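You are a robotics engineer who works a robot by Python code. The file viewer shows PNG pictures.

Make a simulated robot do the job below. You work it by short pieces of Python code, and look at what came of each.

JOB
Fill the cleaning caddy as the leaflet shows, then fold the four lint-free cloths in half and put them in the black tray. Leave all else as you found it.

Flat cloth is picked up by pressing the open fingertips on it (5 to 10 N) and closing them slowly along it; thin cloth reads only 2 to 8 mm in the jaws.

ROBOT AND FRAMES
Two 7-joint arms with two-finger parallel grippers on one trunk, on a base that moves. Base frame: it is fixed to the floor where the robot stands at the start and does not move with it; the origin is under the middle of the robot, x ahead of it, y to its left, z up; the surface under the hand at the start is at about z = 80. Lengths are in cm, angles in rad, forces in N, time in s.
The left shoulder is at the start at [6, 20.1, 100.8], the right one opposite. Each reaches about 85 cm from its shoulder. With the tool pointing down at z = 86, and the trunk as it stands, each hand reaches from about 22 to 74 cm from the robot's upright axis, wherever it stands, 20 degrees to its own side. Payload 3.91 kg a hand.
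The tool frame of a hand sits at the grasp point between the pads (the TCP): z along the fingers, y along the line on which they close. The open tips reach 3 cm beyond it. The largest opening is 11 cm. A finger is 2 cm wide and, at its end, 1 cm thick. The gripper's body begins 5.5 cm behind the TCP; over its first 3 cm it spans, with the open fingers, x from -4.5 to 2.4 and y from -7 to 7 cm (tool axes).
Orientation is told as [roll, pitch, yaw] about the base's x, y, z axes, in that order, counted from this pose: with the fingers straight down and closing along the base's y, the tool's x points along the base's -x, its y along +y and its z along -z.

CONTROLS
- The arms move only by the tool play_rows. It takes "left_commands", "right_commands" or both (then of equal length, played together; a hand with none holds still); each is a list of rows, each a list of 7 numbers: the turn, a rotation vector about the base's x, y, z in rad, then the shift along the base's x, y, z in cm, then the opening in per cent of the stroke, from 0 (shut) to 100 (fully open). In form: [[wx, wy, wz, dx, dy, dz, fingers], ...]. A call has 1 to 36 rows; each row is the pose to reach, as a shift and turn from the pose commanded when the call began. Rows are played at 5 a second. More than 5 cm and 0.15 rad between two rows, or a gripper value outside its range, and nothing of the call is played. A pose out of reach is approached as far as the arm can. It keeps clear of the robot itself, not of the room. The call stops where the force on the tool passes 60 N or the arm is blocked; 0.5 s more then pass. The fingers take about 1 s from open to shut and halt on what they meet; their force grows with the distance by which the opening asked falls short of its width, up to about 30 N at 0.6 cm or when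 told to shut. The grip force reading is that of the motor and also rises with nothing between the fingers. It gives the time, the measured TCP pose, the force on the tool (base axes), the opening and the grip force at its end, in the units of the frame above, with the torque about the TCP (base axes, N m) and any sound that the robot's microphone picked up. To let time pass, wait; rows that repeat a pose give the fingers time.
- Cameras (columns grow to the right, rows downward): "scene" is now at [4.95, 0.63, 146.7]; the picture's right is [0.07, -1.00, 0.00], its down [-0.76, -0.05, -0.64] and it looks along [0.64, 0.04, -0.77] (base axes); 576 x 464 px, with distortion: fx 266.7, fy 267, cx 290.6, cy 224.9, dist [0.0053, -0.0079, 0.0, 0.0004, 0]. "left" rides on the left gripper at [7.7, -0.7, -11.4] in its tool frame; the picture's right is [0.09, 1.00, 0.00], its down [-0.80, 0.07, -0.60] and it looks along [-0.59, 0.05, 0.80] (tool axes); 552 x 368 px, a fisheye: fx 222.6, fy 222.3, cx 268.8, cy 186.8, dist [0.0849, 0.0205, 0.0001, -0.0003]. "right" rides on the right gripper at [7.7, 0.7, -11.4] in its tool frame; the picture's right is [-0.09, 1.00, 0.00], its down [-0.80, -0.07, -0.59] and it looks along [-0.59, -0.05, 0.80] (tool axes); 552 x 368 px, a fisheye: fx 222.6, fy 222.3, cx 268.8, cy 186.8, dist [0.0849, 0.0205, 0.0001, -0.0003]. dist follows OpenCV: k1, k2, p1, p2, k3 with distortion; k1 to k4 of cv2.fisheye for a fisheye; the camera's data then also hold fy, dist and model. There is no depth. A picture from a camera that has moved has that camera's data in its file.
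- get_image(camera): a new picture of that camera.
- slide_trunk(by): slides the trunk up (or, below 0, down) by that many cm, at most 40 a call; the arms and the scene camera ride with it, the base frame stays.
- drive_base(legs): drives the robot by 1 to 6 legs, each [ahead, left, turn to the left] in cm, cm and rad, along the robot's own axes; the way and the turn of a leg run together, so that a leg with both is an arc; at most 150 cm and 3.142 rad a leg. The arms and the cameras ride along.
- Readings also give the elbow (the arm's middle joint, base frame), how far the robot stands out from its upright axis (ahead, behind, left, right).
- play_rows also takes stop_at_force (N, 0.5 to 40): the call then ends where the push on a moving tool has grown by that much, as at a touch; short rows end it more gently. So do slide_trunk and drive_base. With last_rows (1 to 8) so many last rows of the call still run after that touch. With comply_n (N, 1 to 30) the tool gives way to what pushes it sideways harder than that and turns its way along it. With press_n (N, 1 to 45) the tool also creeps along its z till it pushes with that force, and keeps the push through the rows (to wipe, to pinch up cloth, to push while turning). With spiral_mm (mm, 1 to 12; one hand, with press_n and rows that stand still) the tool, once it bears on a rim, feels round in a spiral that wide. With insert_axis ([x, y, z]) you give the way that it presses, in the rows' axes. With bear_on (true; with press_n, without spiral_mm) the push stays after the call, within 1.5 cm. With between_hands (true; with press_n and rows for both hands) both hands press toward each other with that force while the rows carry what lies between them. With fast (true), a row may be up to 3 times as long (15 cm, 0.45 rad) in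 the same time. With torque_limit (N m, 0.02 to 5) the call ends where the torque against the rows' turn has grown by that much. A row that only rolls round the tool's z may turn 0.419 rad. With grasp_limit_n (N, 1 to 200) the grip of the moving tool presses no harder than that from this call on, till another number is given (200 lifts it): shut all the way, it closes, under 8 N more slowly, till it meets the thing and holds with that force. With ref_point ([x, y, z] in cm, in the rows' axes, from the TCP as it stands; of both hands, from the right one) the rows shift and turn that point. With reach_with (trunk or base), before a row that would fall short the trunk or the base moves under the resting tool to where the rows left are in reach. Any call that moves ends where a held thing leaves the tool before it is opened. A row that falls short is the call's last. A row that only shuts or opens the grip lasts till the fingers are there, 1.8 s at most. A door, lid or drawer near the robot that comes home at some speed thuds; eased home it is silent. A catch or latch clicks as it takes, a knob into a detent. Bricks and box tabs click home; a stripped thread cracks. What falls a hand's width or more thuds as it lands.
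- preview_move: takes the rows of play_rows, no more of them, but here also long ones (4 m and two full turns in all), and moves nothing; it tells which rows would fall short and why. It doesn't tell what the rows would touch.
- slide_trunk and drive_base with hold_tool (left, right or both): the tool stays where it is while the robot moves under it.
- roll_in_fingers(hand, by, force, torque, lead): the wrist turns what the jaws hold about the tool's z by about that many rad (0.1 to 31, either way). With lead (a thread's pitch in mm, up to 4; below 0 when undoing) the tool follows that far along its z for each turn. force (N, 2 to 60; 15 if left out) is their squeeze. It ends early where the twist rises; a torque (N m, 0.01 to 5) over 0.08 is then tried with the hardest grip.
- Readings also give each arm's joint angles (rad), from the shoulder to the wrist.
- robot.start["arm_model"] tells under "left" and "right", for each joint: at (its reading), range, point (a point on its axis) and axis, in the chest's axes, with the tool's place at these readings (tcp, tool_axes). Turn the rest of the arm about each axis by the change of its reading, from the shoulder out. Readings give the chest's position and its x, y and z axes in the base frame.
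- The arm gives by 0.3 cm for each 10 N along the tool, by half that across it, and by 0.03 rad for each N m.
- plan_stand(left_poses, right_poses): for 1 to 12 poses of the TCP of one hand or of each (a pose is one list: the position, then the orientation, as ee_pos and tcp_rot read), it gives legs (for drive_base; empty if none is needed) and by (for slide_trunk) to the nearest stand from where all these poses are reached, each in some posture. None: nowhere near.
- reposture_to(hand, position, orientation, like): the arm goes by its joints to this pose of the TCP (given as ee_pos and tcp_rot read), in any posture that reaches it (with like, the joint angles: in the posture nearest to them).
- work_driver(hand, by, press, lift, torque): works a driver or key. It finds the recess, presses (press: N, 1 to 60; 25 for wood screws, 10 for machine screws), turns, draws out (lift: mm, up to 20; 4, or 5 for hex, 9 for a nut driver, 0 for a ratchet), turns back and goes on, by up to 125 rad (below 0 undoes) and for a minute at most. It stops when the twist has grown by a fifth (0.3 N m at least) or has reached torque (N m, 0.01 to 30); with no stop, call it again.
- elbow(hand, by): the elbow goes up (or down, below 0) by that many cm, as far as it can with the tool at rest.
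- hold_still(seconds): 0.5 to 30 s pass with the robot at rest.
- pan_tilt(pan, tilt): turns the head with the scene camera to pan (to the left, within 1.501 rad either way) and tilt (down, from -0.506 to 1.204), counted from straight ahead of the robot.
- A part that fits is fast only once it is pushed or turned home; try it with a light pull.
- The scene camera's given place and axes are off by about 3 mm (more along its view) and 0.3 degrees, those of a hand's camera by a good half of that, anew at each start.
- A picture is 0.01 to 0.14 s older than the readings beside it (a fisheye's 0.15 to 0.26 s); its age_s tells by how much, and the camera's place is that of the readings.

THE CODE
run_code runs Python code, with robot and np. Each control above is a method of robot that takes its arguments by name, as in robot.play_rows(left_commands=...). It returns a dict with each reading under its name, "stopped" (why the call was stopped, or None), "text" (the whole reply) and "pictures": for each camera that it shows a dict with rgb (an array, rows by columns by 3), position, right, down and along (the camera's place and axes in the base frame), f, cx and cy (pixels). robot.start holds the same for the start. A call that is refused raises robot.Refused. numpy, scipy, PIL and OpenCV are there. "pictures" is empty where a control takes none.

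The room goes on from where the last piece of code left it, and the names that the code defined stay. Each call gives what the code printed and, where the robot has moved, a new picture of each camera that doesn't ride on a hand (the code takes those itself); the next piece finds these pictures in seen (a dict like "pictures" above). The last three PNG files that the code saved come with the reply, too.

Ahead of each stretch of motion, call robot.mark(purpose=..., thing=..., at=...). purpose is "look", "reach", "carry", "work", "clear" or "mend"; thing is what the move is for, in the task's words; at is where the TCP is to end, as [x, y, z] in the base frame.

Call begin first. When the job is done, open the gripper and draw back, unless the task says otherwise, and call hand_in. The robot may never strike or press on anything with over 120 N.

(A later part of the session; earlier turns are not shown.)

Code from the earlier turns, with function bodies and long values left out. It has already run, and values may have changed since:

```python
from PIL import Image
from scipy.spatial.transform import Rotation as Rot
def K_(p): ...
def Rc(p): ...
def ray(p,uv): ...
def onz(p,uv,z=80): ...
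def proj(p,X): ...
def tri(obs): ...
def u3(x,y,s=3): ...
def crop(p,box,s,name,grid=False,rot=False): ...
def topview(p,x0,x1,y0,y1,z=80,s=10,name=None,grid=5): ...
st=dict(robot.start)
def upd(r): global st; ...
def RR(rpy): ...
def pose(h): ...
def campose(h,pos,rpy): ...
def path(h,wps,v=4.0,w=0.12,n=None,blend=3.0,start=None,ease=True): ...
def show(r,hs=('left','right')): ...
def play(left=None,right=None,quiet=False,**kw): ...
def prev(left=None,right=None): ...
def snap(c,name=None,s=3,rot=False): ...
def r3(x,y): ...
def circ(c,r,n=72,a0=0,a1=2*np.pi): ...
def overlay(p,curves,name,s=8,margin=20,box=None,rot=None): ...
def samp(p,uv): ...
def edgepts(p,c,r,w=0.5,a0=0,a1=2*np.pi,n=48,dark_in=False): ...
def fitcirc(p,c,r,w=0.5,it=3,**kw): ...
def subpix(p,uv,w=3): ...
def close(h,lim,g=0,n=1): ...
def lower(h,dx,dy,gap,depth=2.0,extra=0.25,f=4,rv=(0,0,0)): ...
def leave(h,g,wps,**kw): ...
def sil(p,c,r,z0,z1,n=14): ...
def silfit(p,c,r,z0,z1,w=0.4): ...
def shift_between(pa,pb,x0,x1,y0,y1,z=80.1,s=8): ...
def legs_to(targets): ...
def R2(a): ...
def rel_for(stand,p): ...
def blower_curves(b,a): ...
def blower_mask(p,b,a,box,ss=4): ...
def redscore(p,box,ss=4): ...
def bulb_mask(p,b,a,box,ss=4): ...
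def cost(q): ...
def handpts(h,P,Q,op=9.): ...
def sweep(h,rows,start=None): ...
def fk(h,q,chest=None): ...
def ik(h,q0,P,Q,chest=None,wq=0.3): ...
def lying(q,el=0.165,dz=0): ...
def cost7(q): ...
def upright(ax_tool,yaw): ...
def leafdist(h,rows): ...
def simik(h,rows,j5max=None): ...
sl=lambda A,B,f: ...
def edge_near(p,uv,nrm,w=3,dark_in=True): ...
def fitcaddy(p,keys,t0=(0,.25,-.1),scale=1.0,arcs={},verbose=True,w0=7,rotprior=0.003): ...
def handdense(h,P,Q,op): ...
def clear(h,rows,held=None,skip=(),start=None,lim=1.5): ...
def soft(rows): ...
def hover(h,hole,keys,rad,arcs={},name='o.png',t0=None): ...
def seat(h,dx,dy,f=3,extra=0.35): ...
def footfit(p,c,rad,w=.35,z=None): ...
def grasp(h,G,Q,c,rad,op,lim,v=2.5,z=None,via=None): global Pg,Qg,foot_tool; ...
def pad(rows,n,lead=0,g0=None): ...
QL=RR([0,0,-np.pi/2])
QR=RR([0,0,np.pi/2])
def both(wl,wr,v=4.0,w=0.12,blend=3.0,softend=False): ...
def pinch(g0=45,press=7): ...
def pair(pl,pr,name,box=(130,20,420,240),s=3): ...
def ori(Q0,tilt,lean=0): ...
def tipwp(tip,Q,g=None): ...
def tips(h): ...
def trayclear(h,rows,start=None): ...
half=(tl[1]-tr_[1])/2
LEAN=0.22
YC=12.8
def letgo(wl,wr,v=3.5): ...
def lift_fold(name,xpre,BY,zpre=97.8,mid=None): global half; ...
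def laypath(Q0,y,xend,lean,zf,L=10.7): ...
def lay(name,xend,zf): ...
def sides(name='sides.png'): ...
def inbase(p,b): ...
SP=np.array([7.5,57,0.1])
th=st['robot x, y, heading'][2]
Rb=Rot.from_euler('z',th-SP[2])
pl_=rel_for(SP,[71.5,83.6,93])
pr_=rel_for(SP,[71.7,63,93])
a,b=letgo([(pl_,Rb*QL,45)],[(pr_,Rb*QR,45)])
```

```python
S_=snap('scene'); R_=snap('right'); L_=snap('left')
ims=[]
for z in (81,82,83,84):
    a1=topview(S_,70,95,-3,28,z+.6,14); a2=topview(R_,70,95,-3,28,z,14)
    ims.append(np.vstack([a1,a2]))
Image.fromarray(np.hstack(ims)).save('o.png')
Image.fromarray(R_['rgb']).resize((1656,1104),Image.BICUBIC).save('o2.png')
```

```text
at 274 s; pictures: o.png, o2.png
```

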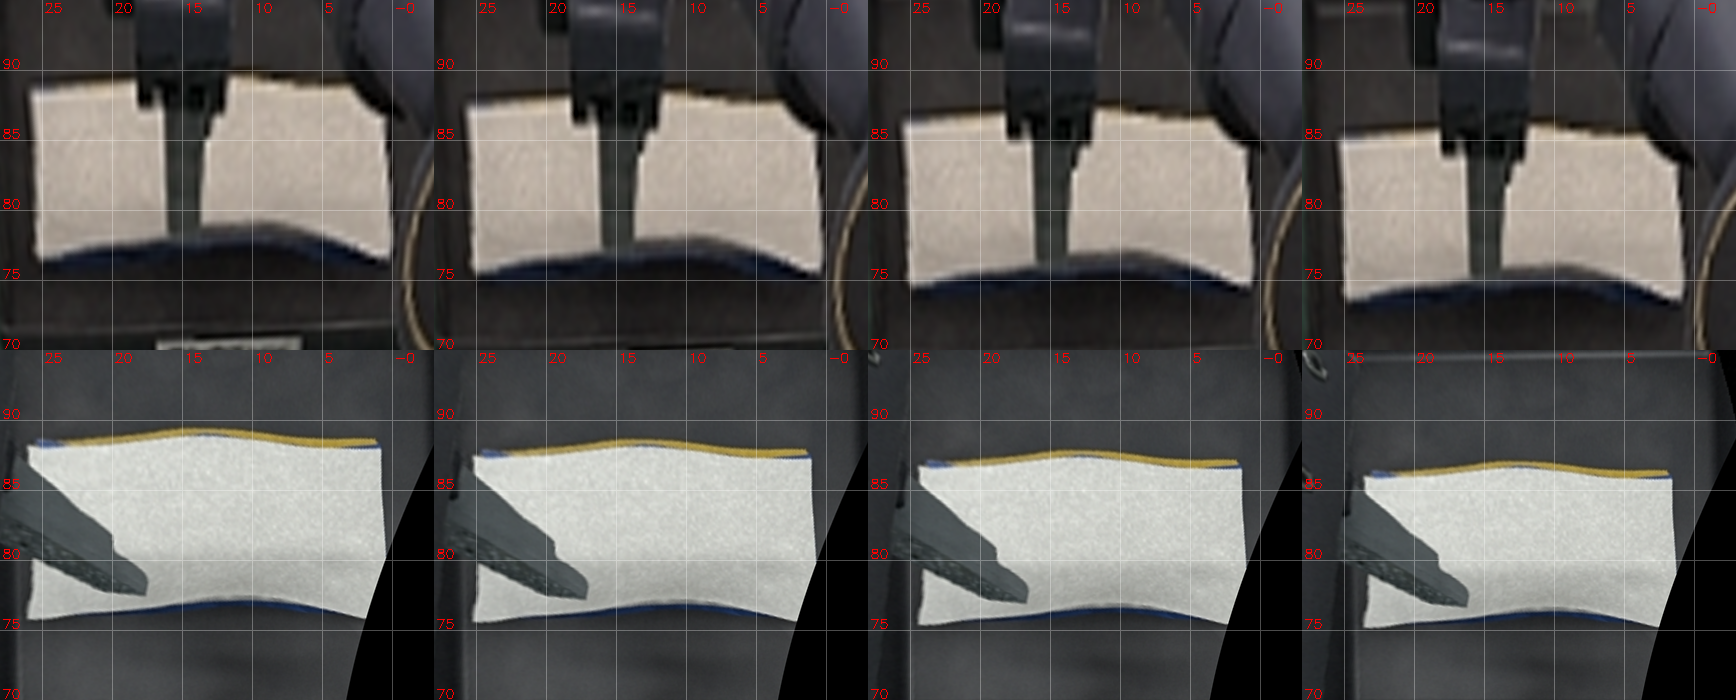

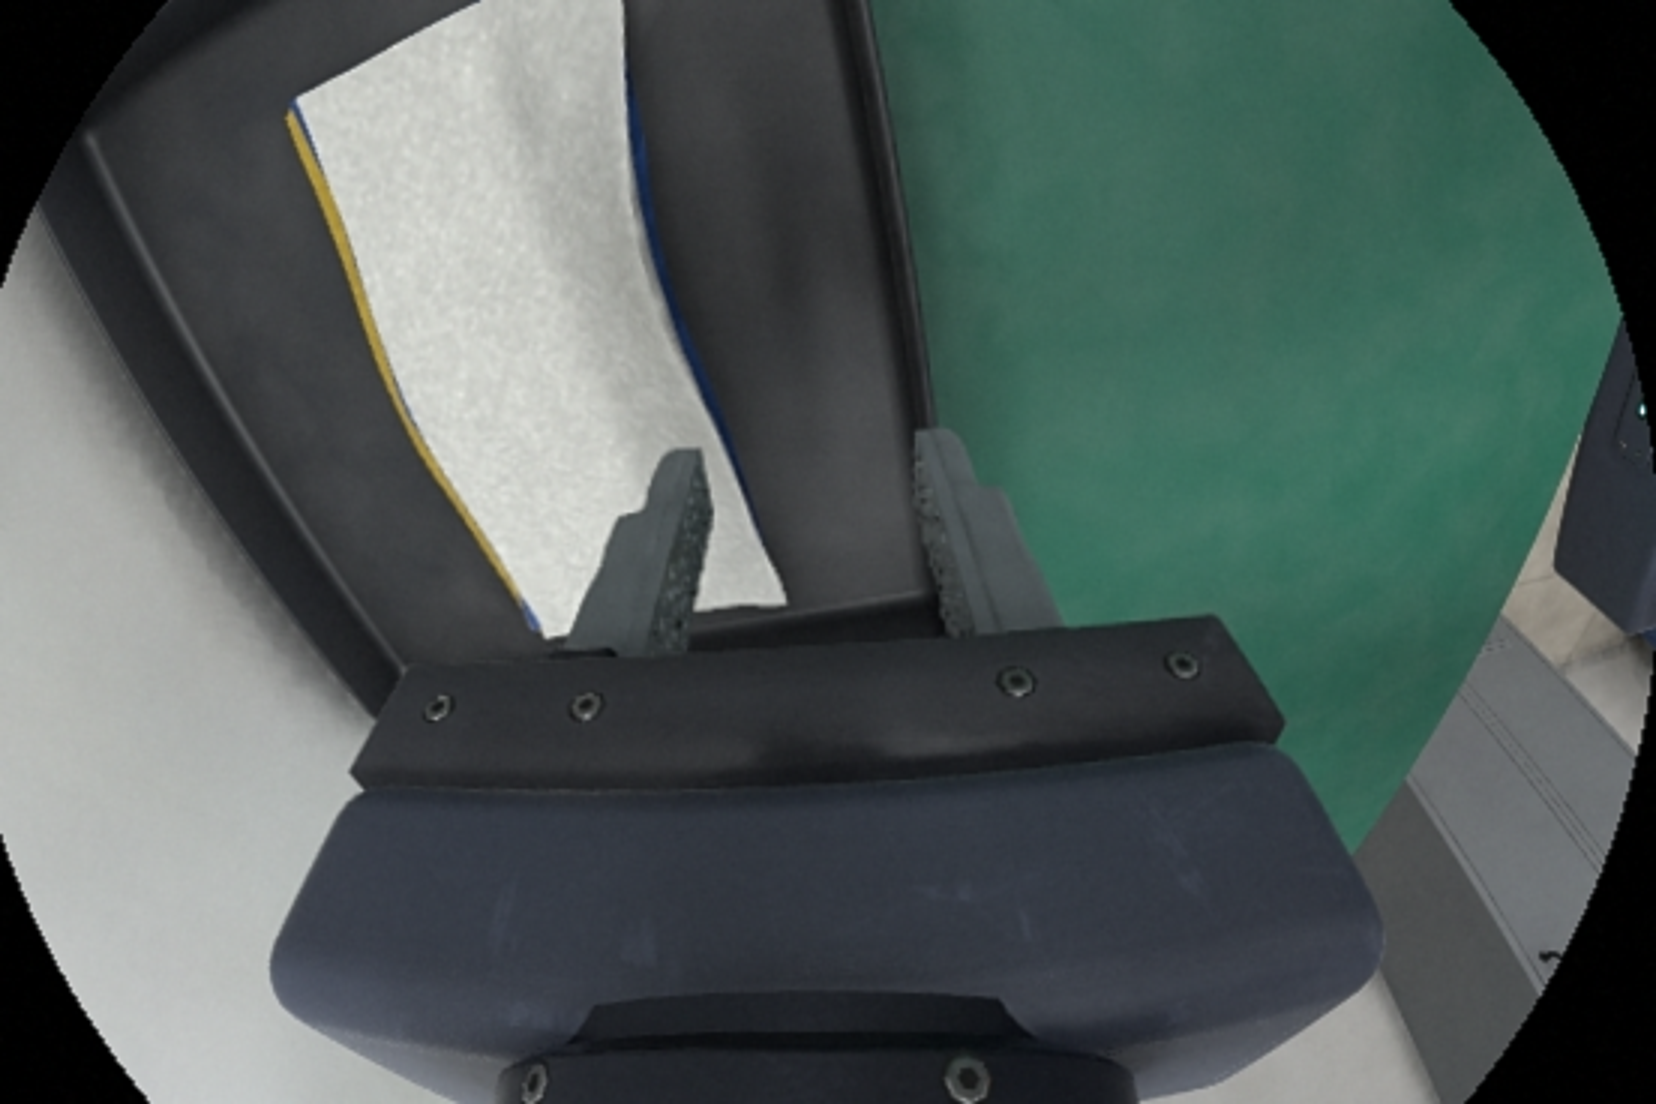

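```python
robot.mark(purpose='reach',thing='pink cloth',at=[71.7,63,93])
r=upd(robot.drive_base(legs=legs_to([tuple(SP)])[0])); show(r,['left','right']); print(st['robot x, y, heading'])
L,R=snap('left'),snap('right')
a1=topview(L,55,89,56,90,80.25,24); a2=topview(R,55,89,56,90,80.15,24)
Image.fromarray(np.hstack([a1,a2])).save('o.png')
```

```text
t 276.4 stopped=None
 left pos [71.57, 83.57, 93.01] rot [0.0, -0.002, -1.569] F [-0.7, 0.2, 0.2] op 4.94 ff 0.1 elbow [40.2, 84.9, 116.7]
 right pos [71.72, 63.08, 93.02] rot [0.002, 0.002, 1.571] F [0.9, 0.6, 0.4] op 5.02 ff 0.1 elbow [44.4, 47.4, 114.9]
[7.21, 56.37, 0.101]
at 276 s; pictures: scene, o.png
```

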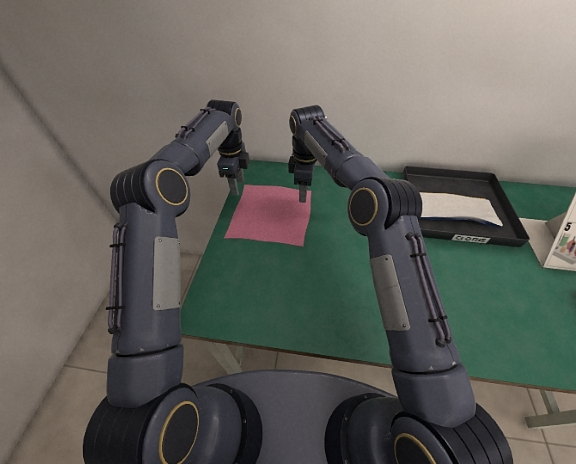

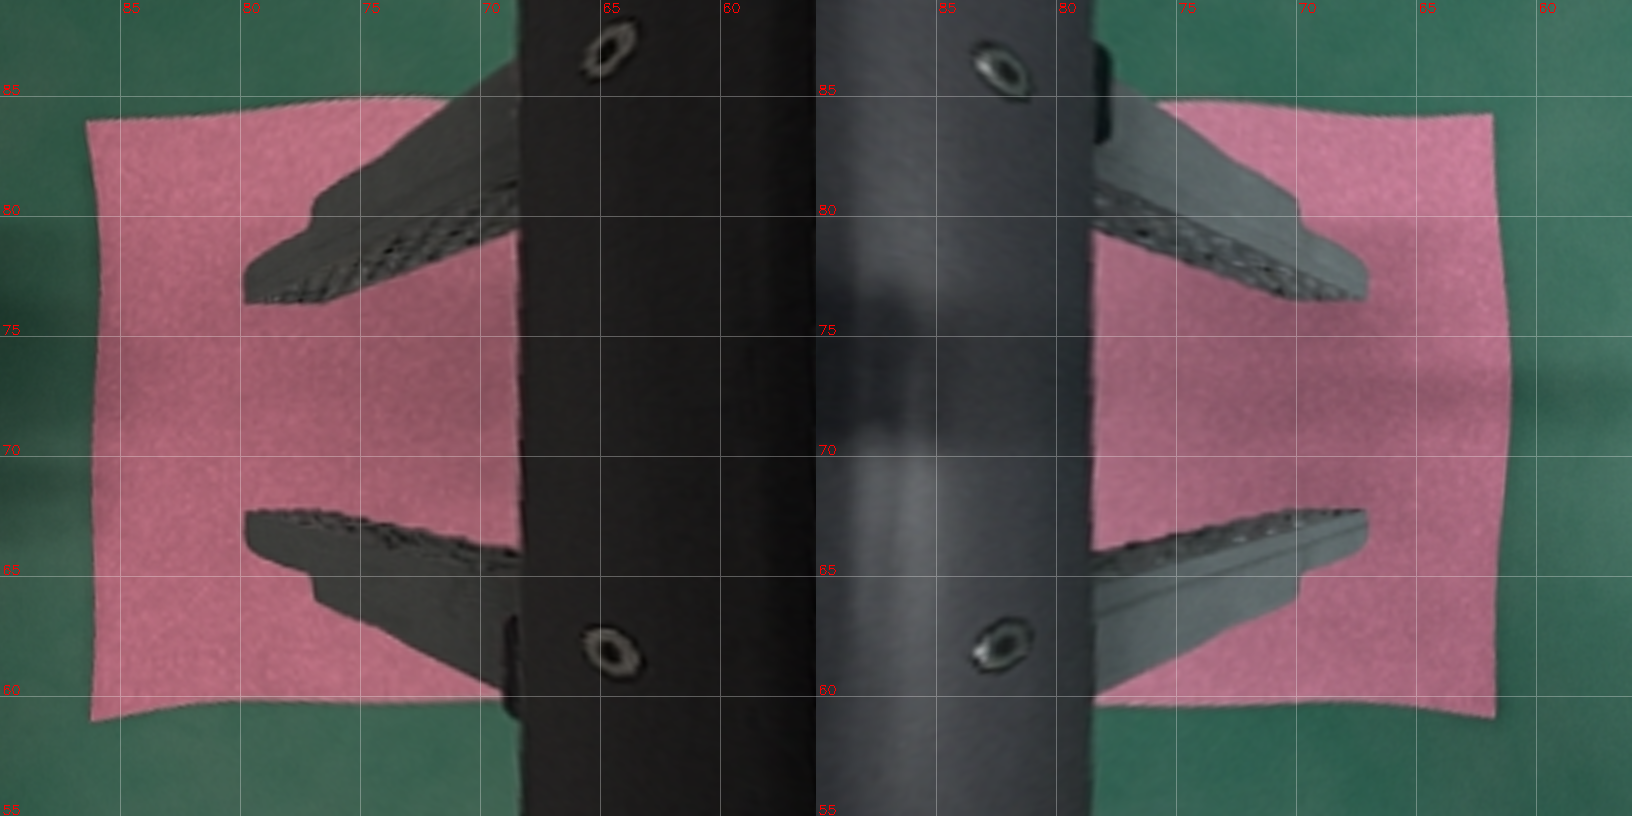

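```python
print(r['text'])
print({k:v for k,v in st.items() if k not in('pictures','text')})
```

```text
t: 276.4
left_ee_pos: [71.57, 83.57, 93.01]
left_tcp_rot: [0.0, -0.002, -1.569]
left_wrist_force: [-0.7, 0.2, 0.2]
left_torque: [-0.04, -0.1, -0.02]
left_opening: 4.94
left_finger_force: 0.1
left_joint angles: [-0.044, 1.07, 0.105, 0.641, -0.442, 1.475, -1.524]
left_elbow: [40.2, 84.9, 116.7]
right_ee_pos: [71.72, 63.08, 93.02]
right_tcp_rot: [0.002, 0.002, 1.571]
right_wrist_force: [0.9, 0.6, 0.4]
right_torque: [-0.07, 0.13, 0.0]
right_opening: 5.02
right_finger_force: 0.1
right_joint angles: [-0.36, 1.25, 0.056, 0.497, -0.379, 1.532, -1.047]
right_elbow: [44.4, 47.4, 114.9]
trunk travel left (down, up): [-45.4, 13.6]
robot x, y, heading: [7.21, 56.37, 0.101]
stands out: [72.0, 29.0, 31.0, 29.0]
chest position: [7.52, 57.0, 100.96]
chest axes: [[0.9949, 0.1012, -0.0032], [-0.1012, 0.9949, -0.0007], [0.0031, 0.001, 1.0]]
head pan, tilt: [0.052, 0.867]
{'stopped': None, 't': 276.4, 'left_ee_pos': [71.57, 83.57, 93.01], 'left_tcp_rot': [0.0, -0.002, -1.569], 'left_wrist_force': [-0.7, 0.2, 0.2], 'left_torque': [-0.04, -0.1, -0.02], 'left_opening': 4.94, 'left_finger_force': 0.1, 'left_joint angles': [-0.044, 1.07, 0.105, 0.641, -0.442, 1.475, -1.524], 'left_elbow': [40.2, 84.9, 116.7], 'right_ee_pos': [71.72, 63.08, 93.02], 'right_tcp_rot': [0.002, 0.002, 1.571], 'right_wrist_force': [0.9, 0.6, 0.4], 'right_torque': [-0.07, 0.13, 0.0], 'right_opening': 5.02, 'right_finger_force': 0.1, 'right_joint angles': [-0.36, 1.25, 0.056, 0.497, -0.379, 1.532, -1.047], 'right_elbow': [44.4, 47.4, 114.9], 'trunk travel left (down, up)': [-45.4, 13.6], 'robot x, y, heading': [7.21, 56.37, 0.101], 'stands out': [72.0, 29.0, 31.0, 29.0], 'chest position': [7.52, 57.0, 100.96], 'chest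 axes': [[0.9949, 0.1012, -0.0032], [-0.1012, 0.9949, -0.0007], [0.0031, 0.001, 1.0]], 'head pan, tilt': [0.052, 0.867], 'arm_model': {'left': {'at': [0.16424, 0.17139, -0.02286, 1.69751, -0.36024, 1.2247, -0.07243], 'range': [[-2.25147, 2.25147], [-1.46608, 2.05949], [-2.56563, 2.56563], [0.03491, 2.6529], [-2.86234, 2.86234], [-2.00713, 2.00713], [-3.00197, 3.00197]], 'point': [[5.86, 14.56, -15.08], [5.83, 20.07, 0.05], [7.52, 23.76, 9.34], [11.47, 32.36, 31.03], [20.85, 33.03, 27.68], [40.79, 34.45, 20.56], [40.81, 34.45, 13.56]], 'axis': [[-0.0016, 0.3423, 0.9396], [-0.1629, 0.927, -0.3379], [-0.1668, -0.3635, -0.9166], [-0.185, 0.9246, -0.333], [-0.9397, -0.0672, 0.3355], [-0.0716, 0.9974, -0.0009], [-0.0041, 0.0006, 1.0]], 'slides': [False, False, False, False, False, False, False], 'tcp': [40.87, 34.44, 0.06], 'tool_axes': [[-1.0, 0.0007, -0.0041], [0.0007, 1.0, -0.0006], [0.0041, -0.0006, -1.0]]}, 'right': {'at': [-0.45379, 0.53355, 0.09879, 1.56888, -0.36687, 1.25105, 0.69674], 'range': [[-2.25147, 2.25147], [-1.46608, 2.05949], [-2.56563, 2.56563], [0.03491, 2.6529], [-2.86234, 2.86234], [-2.00713, 2.00713], [-3.00197, 3.00197]], 'point': [[5.86, -14.68, -15.1], [5.83, -20.21, 0.02], [10.45, -21.08, 9.0], [21.23, -23.13, 29.96], [28.5, -17.04, 26.84], [43.95, -4.1, 20.2], [43.96, -4.1, 13.2]], 'axis': [[0.0016, 0.3435, -0.9392], [-0.4389, 0.8441, 0.308], [0.4557, -0.0864, 0.886], [-0.5132, 0.7877, 0.3407], [0.7282, 0.6098, -0.313], [-0.642, 0.7667, 0.0], [0.0011, 0.0009, -1.0]], 'slides': [False, False, False, False, False, False, False], 'tcp': [43.98, -4.08, -0.3], 'tool_axes': [[-1.0, -0.0004, -0.0011], [-0.0004, 1.0, 0.0009], [0.0011, 0.0009, -1.0]]}}, "right joints allow a turn about the tool's z of": [4.189, -1.92], "left joints allow a turn about the tool's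 z of": [1.571, -4.712], 'left_mean force': [-0.56, -0.2, 6.04], 'right_mean force': [0.3, 0.37, 6.24], 'stopped in row 10 (left hand)': "the force on the tool changed by as much as was asked; the commanded pose now lies on the row's line, as far along as the tool got", 'taken': '', 'stopped in row 10 (right hand)': "the force on the tool changed by as much as was asked; the commanded pose now lies on the row's line, as far along as the tool got"}
at 276 s; pictures: none, as the robot has not moved
```

```python
S2=snap('scene'); print(S2['position'],S_['position'])
a1=topview(S_,55,105,-15,95,80.7,12); a2=topview(S2,55,105,-15,95,80.7,12)
Image.fromarray(np.vstack([a1,a2])).save('o.png')
crop(S2,(100,300,400,464),5,'o2.png')
```

```text
[ 12.31  57.93 146.85] [ 12.86  15.7  146.85]
at 276 s; pictures: o.png, o2.png
```

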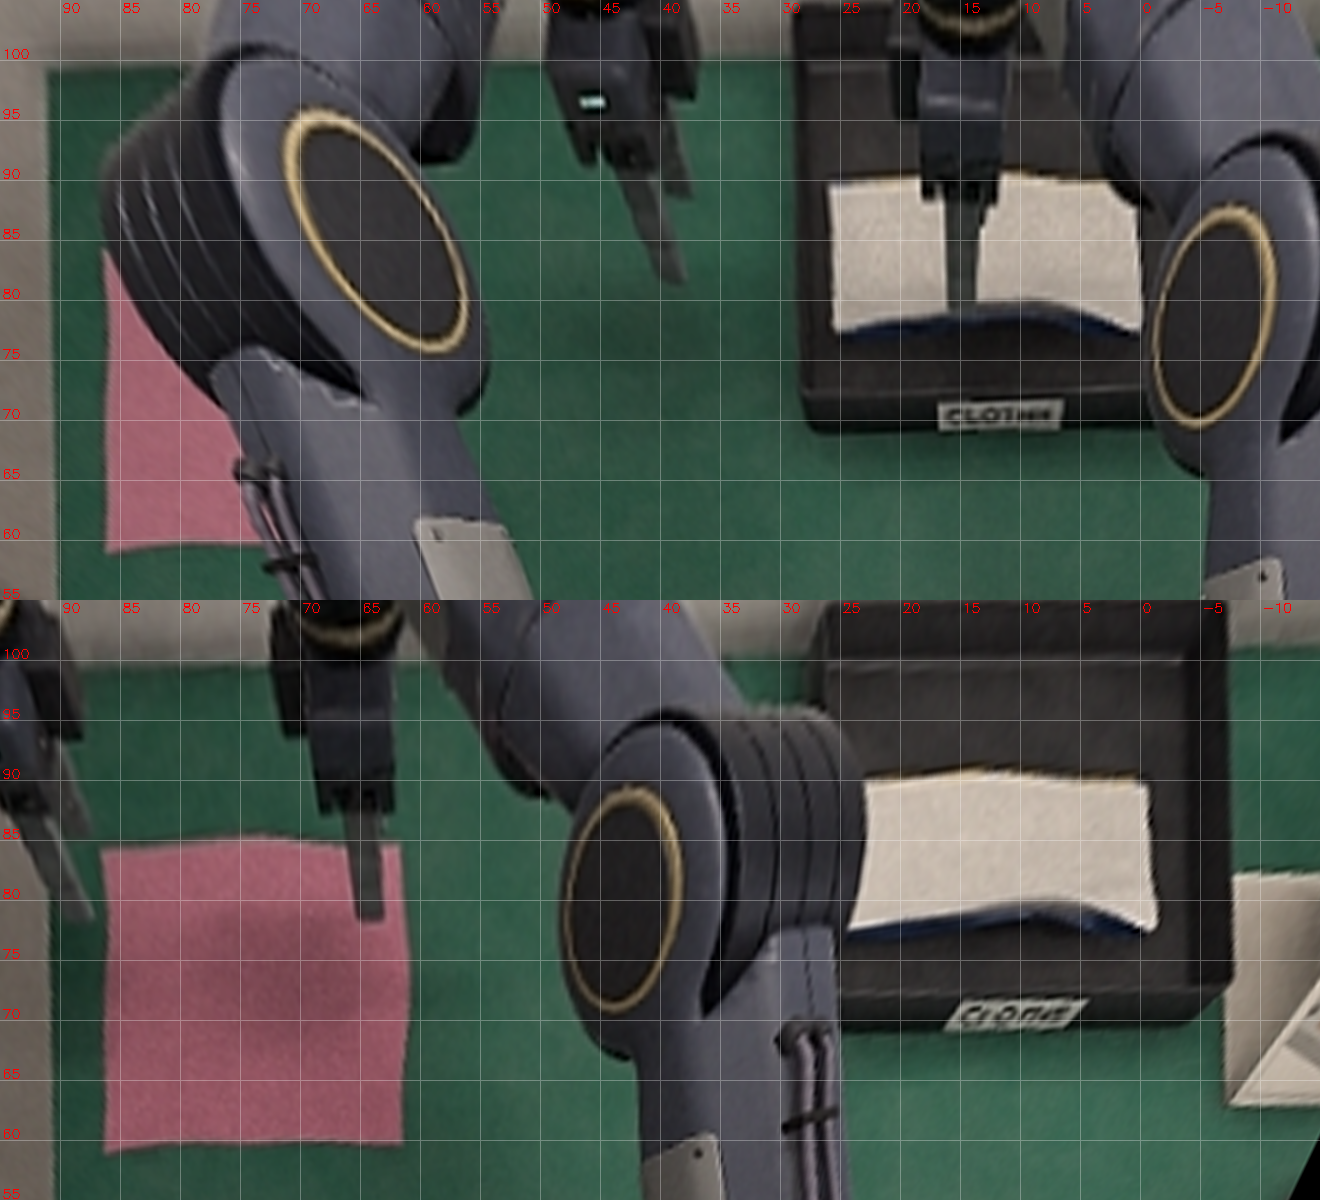

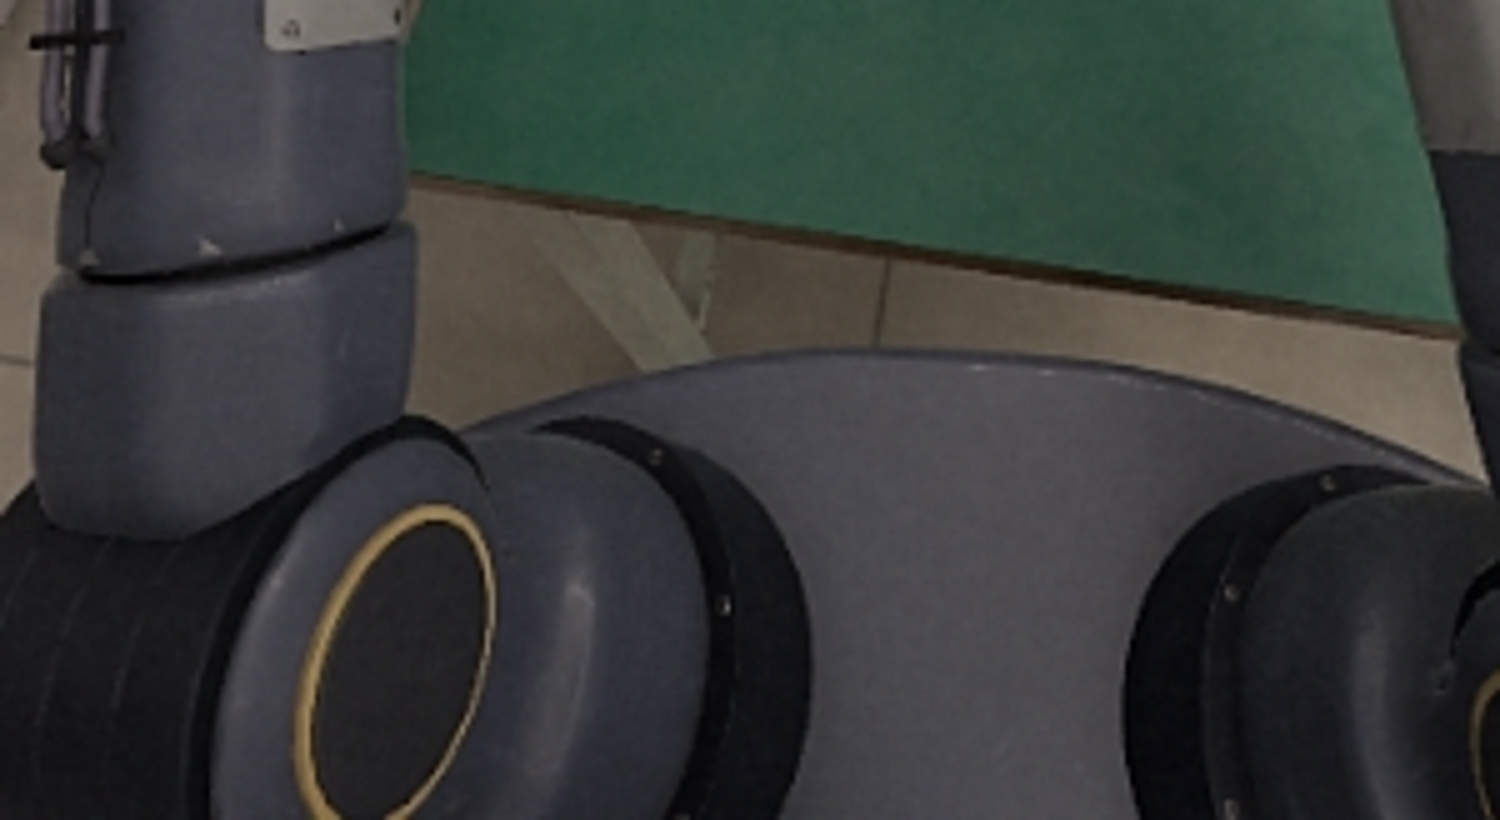

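```python
a,b=both([([71.7,84.05,83.55],QL,45)],[([71.85,63.15,83.55],QR,45)],v=3)
x=prev(left=a,right=b); assert x['text'].startswith('every')
robot.mark(purpose='reach',thing='pink cloth',at=[71.85,63.15,83.2])
r=play(left=a,right=b)
robot.mark(purpose='work',thing='pink cloth',at=[71.85,63.15,83.1])
r=pinch()
pair(snap('left'),snap('right'),'o.png',box=(60,0,500,240),s=2)
```

```text
every row is in reach
t 277.8 stopped=None
 left pos [71.65, 84.03, 83.46] rot [0.0, -0.002, -1.569] F [-0.2, 0.2, -0.2] op 4.94 ff 0.1 elbow [41.5, 85.7, 113.3]
 right pos [71.86, 63.1, 83.53] rot [0.002, 0.002, 1.569] F [1.0, 0.2, 0.4] op 5.02 ff 0.0 elbow [45.7, 47.4, 111.8]
 left joints allow a turn about the tool's z of: [1.571, -4.887] | right joints allow a turn about the tool's z of: [4.189, -2.094]
t 283.8 stopped=None
 left pos [71.73, 84.03, 83.08] rot [0.005, 0.002, -1.571] F [0.2, -0.9, 6.8] op 0.23 ff 30.3 elbow [41.6, 85.7, 113.1]
 right pos [71.85, 63.1, 83.16] rot [-0.005, -0.002, 1.567] F [1.4, 0.1, 7.3] op 0.27 ff 30.0 elbow [45.7, 47.3, 111.7]
 left joints allow a turn about the tool's z of: [1.571, -4.887] | right joints allow a turn about the tool's z of: [4.189, -2.094]
at 284 s; pictures: scene, o.png
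```

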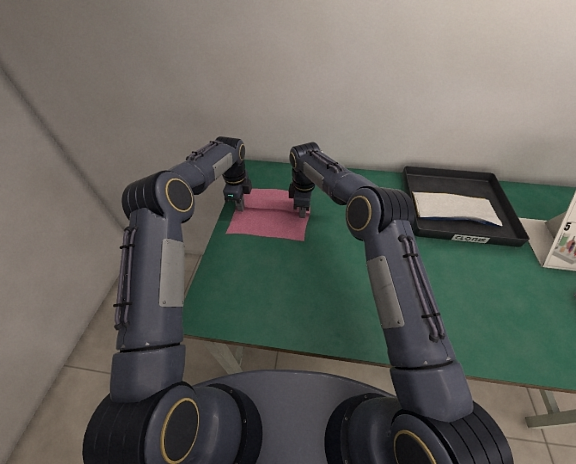

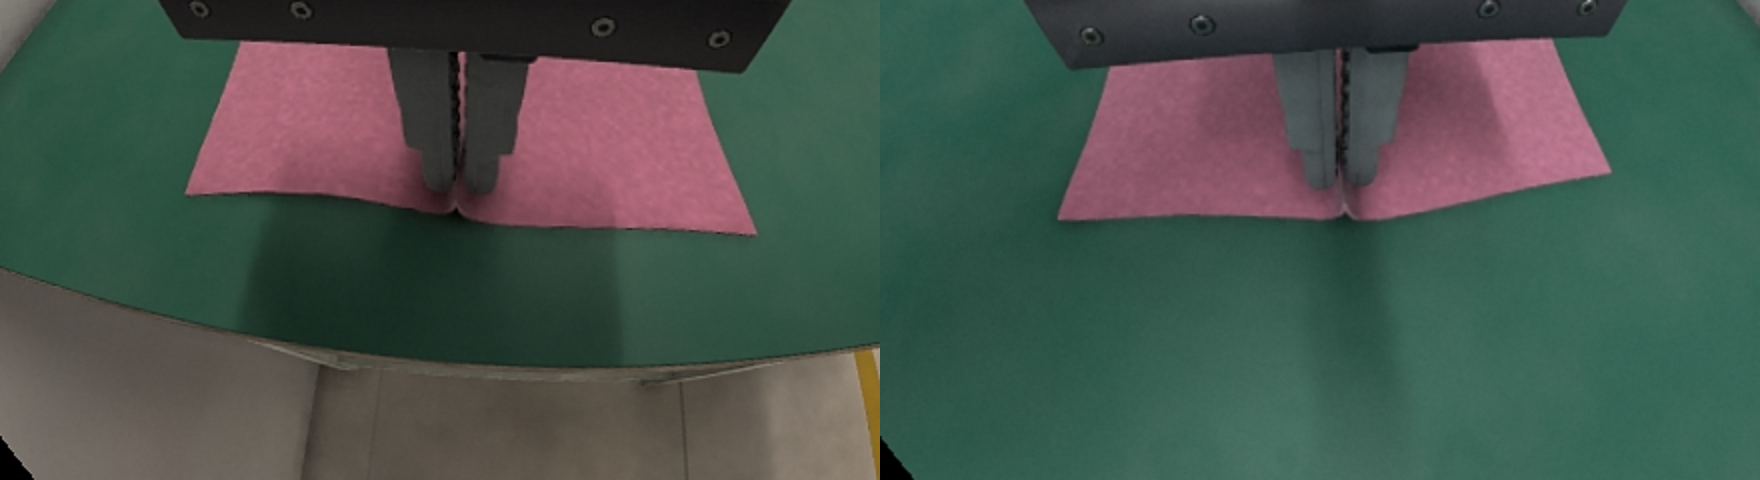

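```python
cp=st['chest position']; st['robot x, y, heading']=[cp[0],cp[1],0.101]
ST=np.array([8.0,14.8,0.0]); Rb=Rot.from_euler('z',0.101)
tl,tr_=tips('left'),tips('right'); half=np.linalg.norm(tl-tr_)/2; print(half)
eL=np.array(rel_for(ST,[89,YC+.3+half,98.3])); eR=np.array(rel_for(ST,[89,YC+.3-half,98.3])); print(eL,eR)
uL,uR=tl+[0,0,14.5],tr_+[0,0,14.5]
mL=(uL+eL)/2; mR=(uR+eR)/2; mL[2]=mR[2]=98.2
Rh=Rot.from_euler('z',0.05)
wl=[tipwp(uL,ori(QL,.2)),tipwp(mL,Rh*ori(QL,.45)),tipwp(eL,Rb*ori(QL,.85))]
wr=[tipwp(uR,ori(QR,.2)),tipwp(mR,Rh*ori(QR,.45,LEAN*.6)),tipwp(eR,Rb*ori(QR,.85,LEAN))]
a,b=both(wl,wr,v=3.3); x=prev(left=a,right=b); assert x['text'].startswith('every')
def tiptrace(h,rows):
    P,Q=pose(h); return np.array([P+w[3:6]+3*(Rot.from_rotvec(w[:3])*Q).apply([0,0,-1.]) for w in rows])
print(np.linalg.norm(tiptrace('left',a)-tiptrace('right',b),axis=1).round(2))
```

```text
10.465275471380847
[87.14342214 73.8477042  98.3       ] [89.25381549 53.02381882 98.3       ]
every row is in reach
[20.93 20.93 20.93 20.93 20.97 20.98 20.94 20.88 20.86 20.88 20.9  20.92
 20.93]
at 284 s; pictures: scene
```

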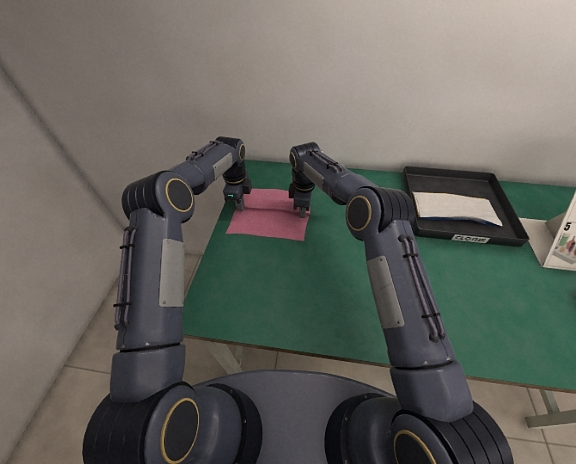

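```python
robot.mark(purpose='work',thing='pink cloth',at=wr[-1][0].round(1).tolist())
r=play(left=a,right=b); print(st['robot x, y, heading'],st['chest position'])
pair(snap('left'),snap('right'),'o2.png',box=(60,0,500,240),s=2)
```

```text
t 287.5 stopped=None
 left pos [84.85, 73.65, 99.84] rot [0.846, -0.002, -1.475] F [0.6, -2.3, 0.4] op 0.23 ff 30.3 elbow [39.2, 78.4, 119.7]
 right pos [86.92, 53.48, 99.93] rot [-0.855, 0.15, 1.508] F [0.6, 0.8, 0.0] op 0.23 ff 29.9 elbow [42.6, 45.4, 119.1]
 left joints allow a turn about the tool's z of: [2.094, -4.712] | right joints allow a turn about the tool's z of: [4.363, -2.269]
[7.21, 56.37, 0.101] [7.53, 56.94, 100.96]
at 288 s; pictures: scene, o2.png
```

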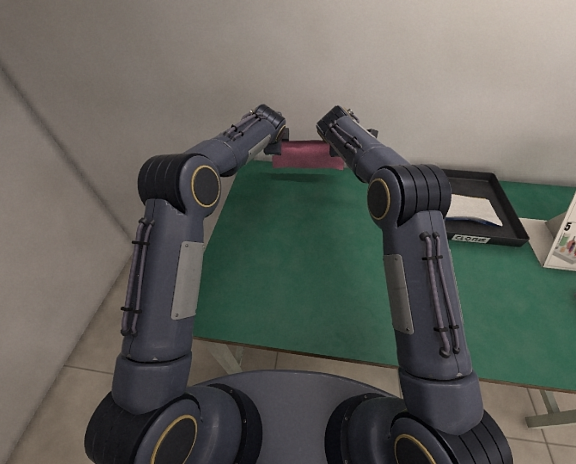

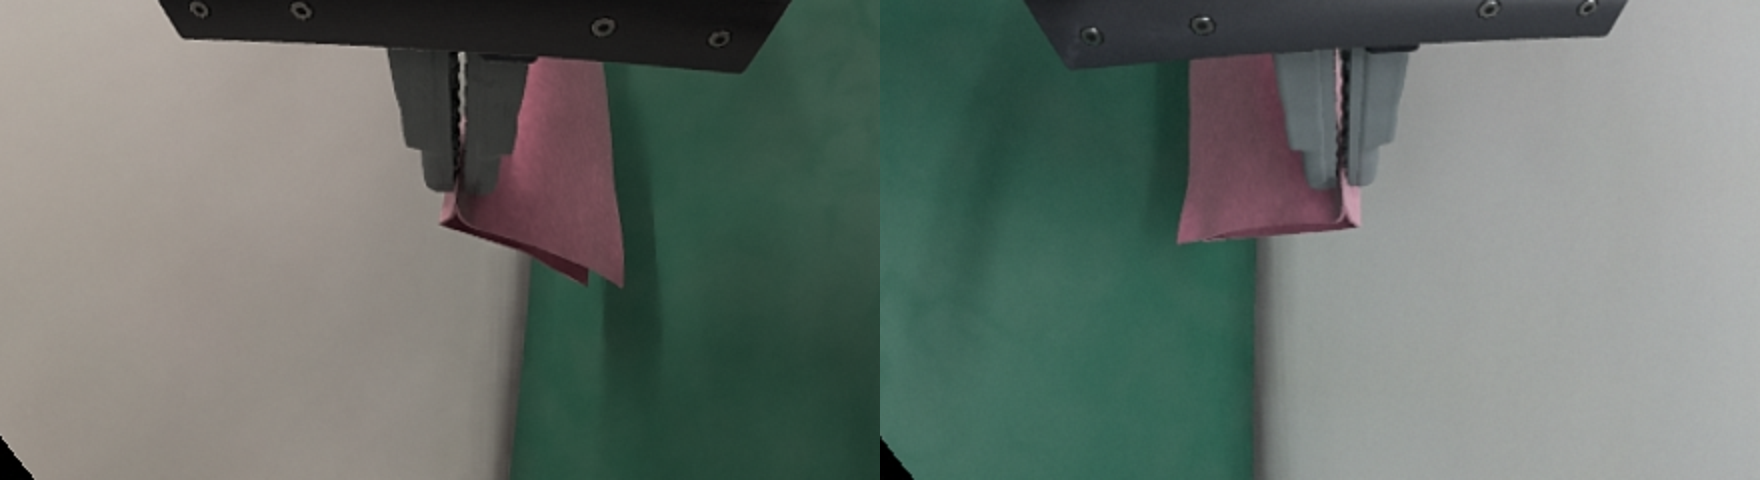

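```python
st['robot x, y, heading']=[7.5,56.6,0.101]
legs,trc=legs_to([(7.9,14.8,0)]); print(legs,trc[:,0].max())
robot.mark(purpose='carry',thing='pink cloth',at=[86.7,3.3,99.9])
r=upd(robot.drive_base(legs=legs)); show(r,['left','right']); print(st['robot x, y, heading'],st['chest position'],tips('left'),tips('right'))
pair(snap('left'),snap('right'),'o2.png',box=(60,0,500,240),s=2)
```

```text
[[-1.71, -41.78, -0.101]] 8.235869386482248
t 290.2 stopped=None
 left pos [86.61, 24.25, 99.78] rot [0.847, -0.003, -1.571] F [0.1, -3.1, 0.7] op 0.23 ff 29.9 elbow [41.7, 33.3, 119.7]
 right pos [86.71, 3.92, 99.89] rot [-0.855, 0.152, 1.412] F [1.0, 1.2, 0.1] op 0.23 ff 30.0 elbow [41.8, 0.0, 119.1]
[7.87, 15.08, 0.005] [8.01, 14.98, 100.96] [88.85788997 24.24358207 97.7933069 ] [88.8980954   3.26770526 97.94404263]
at 290 s; pictures: scene, o2.png
```

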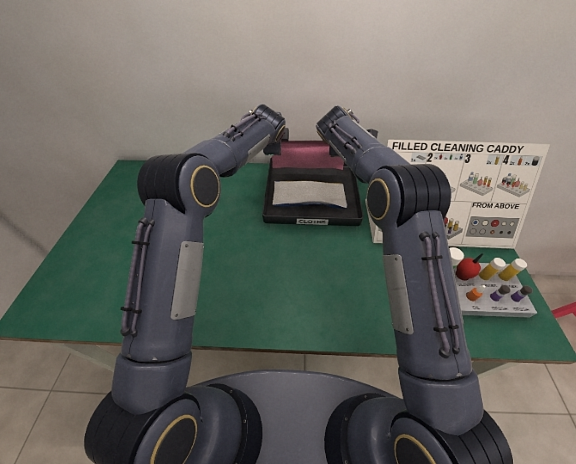

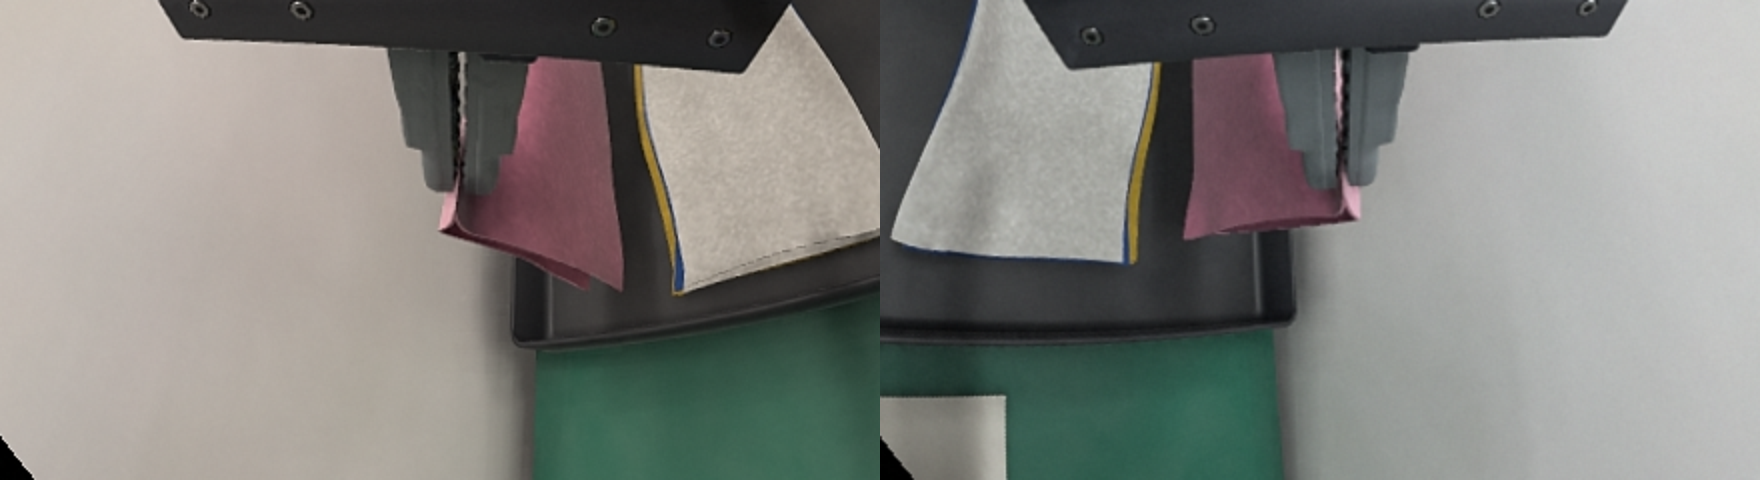

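```python
lay('pink cloth',77.1,81.6)
sides()
```

```text
left {'fing-tray': 3.3, 'body-tray': 3.7}
right {'fing-tray': 5.1, 'body-tray': 2.9, 'cam-leaf': 2.3}
every row is in reach
t 293.9 stopped=None
 left pos [75.86, 23.17, 85.12] rot [0.419, 0.003, -1.571] F [0.1, -1.2, 0.7] op 0.23 ff 29.9 elbow [42.1, 33.9, 119.1]
 right pos [75.89, 2.91, 85.09] rot [-0.429, 0.201, 1.478] F [0.9, 1.0, 0.5] op 0.23 ff 29.6 elbow [42.0, -1.5, 119.2]
 left joints allow a turn about the tool's z of: [2.269, -4.887] | right joints allow a turn about the tool's z of: [4.712, -2.269]
[77.08054313 23.17797286 82.3795236 ] [77.08204477  2.2520379  82.41677813]
at 294 s; pictures: scene, o2.png, sides.png
```

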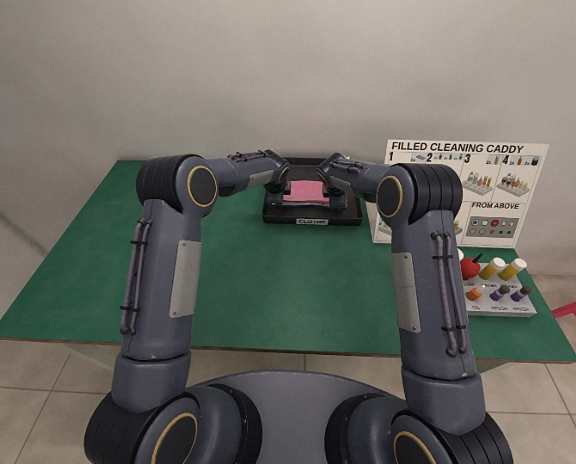

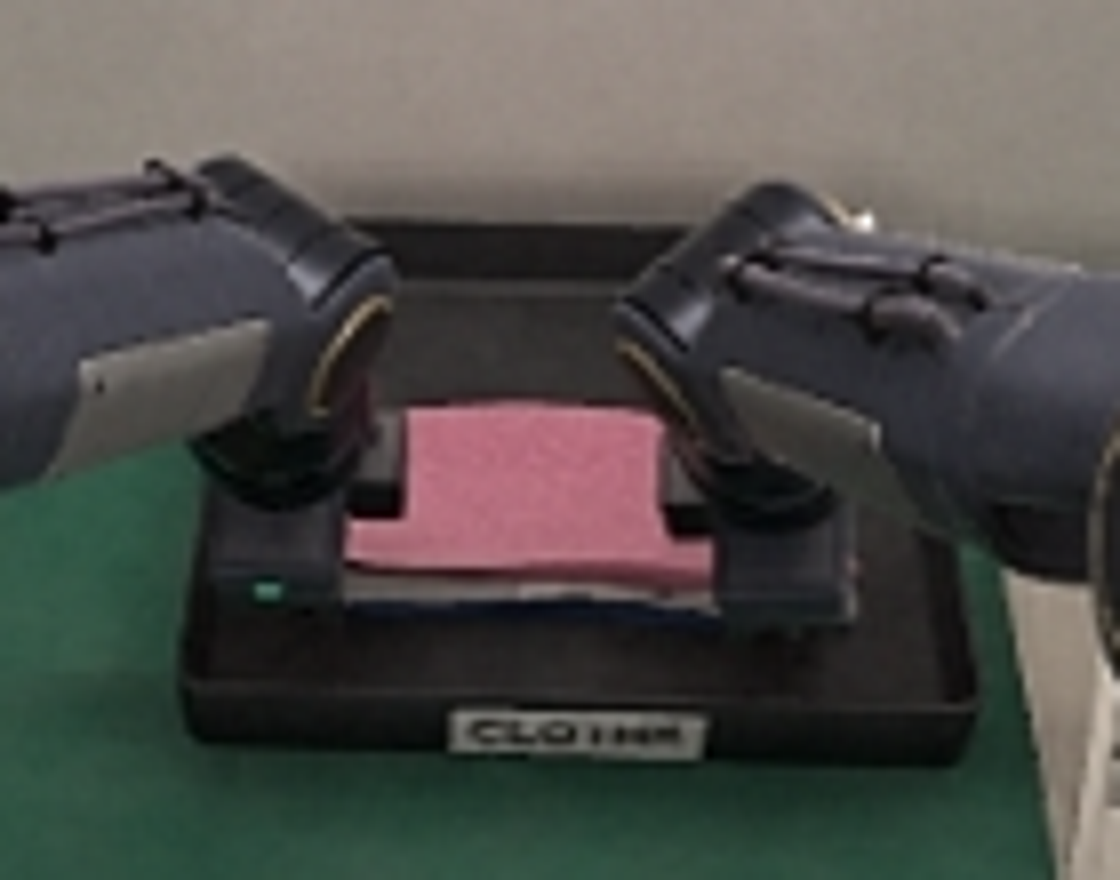

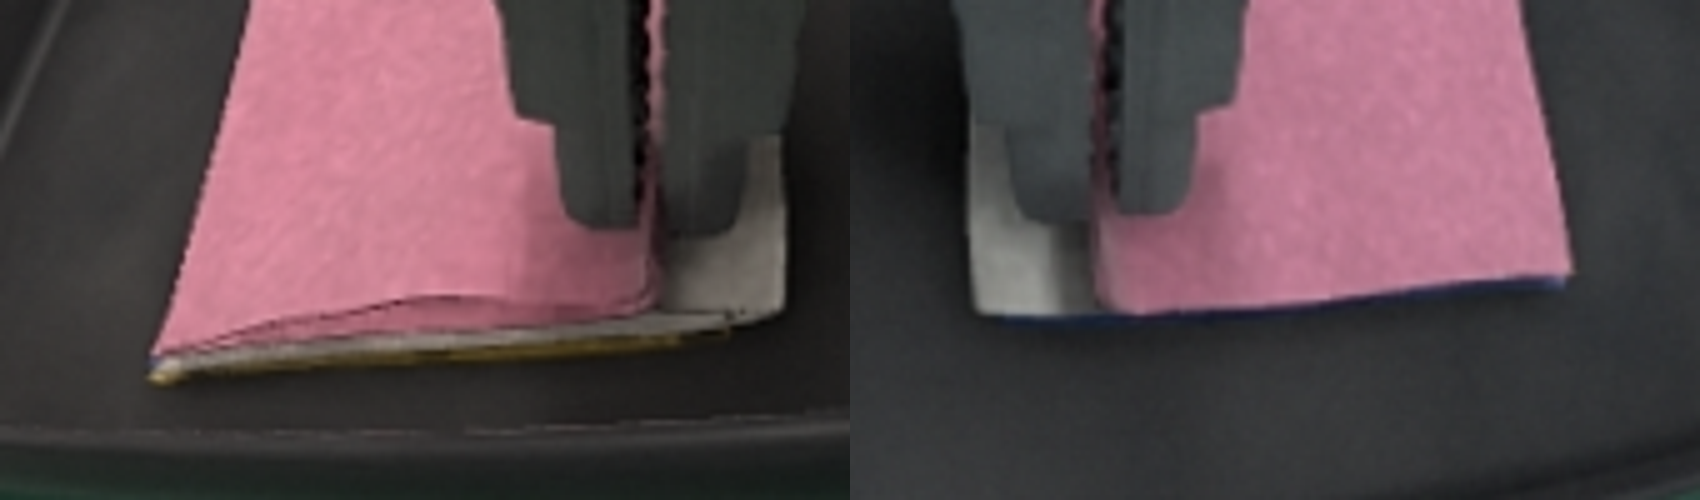

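```python
wl=[([56,33,100],QL,100)]
wr=[([64,5,97],ori(QR,.2,LEAN*.7),60),([54,-1,101],QR,100)]
a,b=letgo(wl,wr)
trayclear('left',a); trayclear('right',b); x=prev(left=a,right=b); print(len(a))
print(tiptrace('right',b).round(1))
```

```text
left {'fing-tray': 1.9, 'body-tray': 3.8}
right {'fing-tray': 1.9, 'body-tray': 3.1, 'cam-leaf': 2.3}
every row is in reach
15
[[77.1  2.3 82.6]
 [77.1  2.3 82.7]
 [76.9  2.3 82.8]
 [75.6  2.3 83. ]
 [74.1  2.3 83.7]
 [73.7  2.4 85.4]
 [72.6  2.8 88.2]
 [70.5  3.3 90.3]
 [67.8  3.9 92.1]
 [65.   4.1 93.7]
 [62.3  3.3 94.9]
 [59.6  1.9 95.9]
 [56.9  0.5 96.9]
 [55.  -0.5 97.6]
 [54.  -1.  98. ]]
at 294 s; pictures: scene
```

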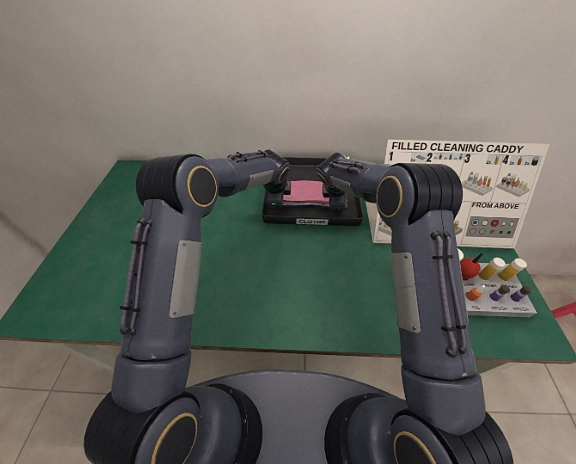

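```python
robot.mark(purpose='clear',thing='pink cloth',at=[54,-1,101])
r=play(left=a,right=b)
S3,L3,R3=snap('scene'),snap('left'),snap('right')
crop(S3,(240,130,380,240),8,'o2.png')
Image.fromarray(np.hstack([L3['rgb'],R3['rgb']])).resize((1932,644),Image.BICUBIC).save('o.png')
crop(S3,(360,125,570,330),5,'o3.png')
```

```text
t 297.3 stopped=None
 left pos [55.98, 33.02, 100.05] rot [0.0, -0.003, -1.572] F [-0.2, -0.2, -0.2] op 10.98 ff 0.0 elbow [27.9, 43.3, 130.5]
 right pos [53.9, -1.02, 101.07] rot [-0.003, -0.002, 1.569] F [1.1, 0.2, 0.8] op 10.98 ff 0.2 elbow [26.3, -12.5, 131.5]
 left joints allow a turn about the tool's z of: [1.92, -5.411] | right joints allow a turn about the tool's z of: [5.411, -1.92]
at 297 s; pictures: scene, o2.png, o.png, o3.png
```

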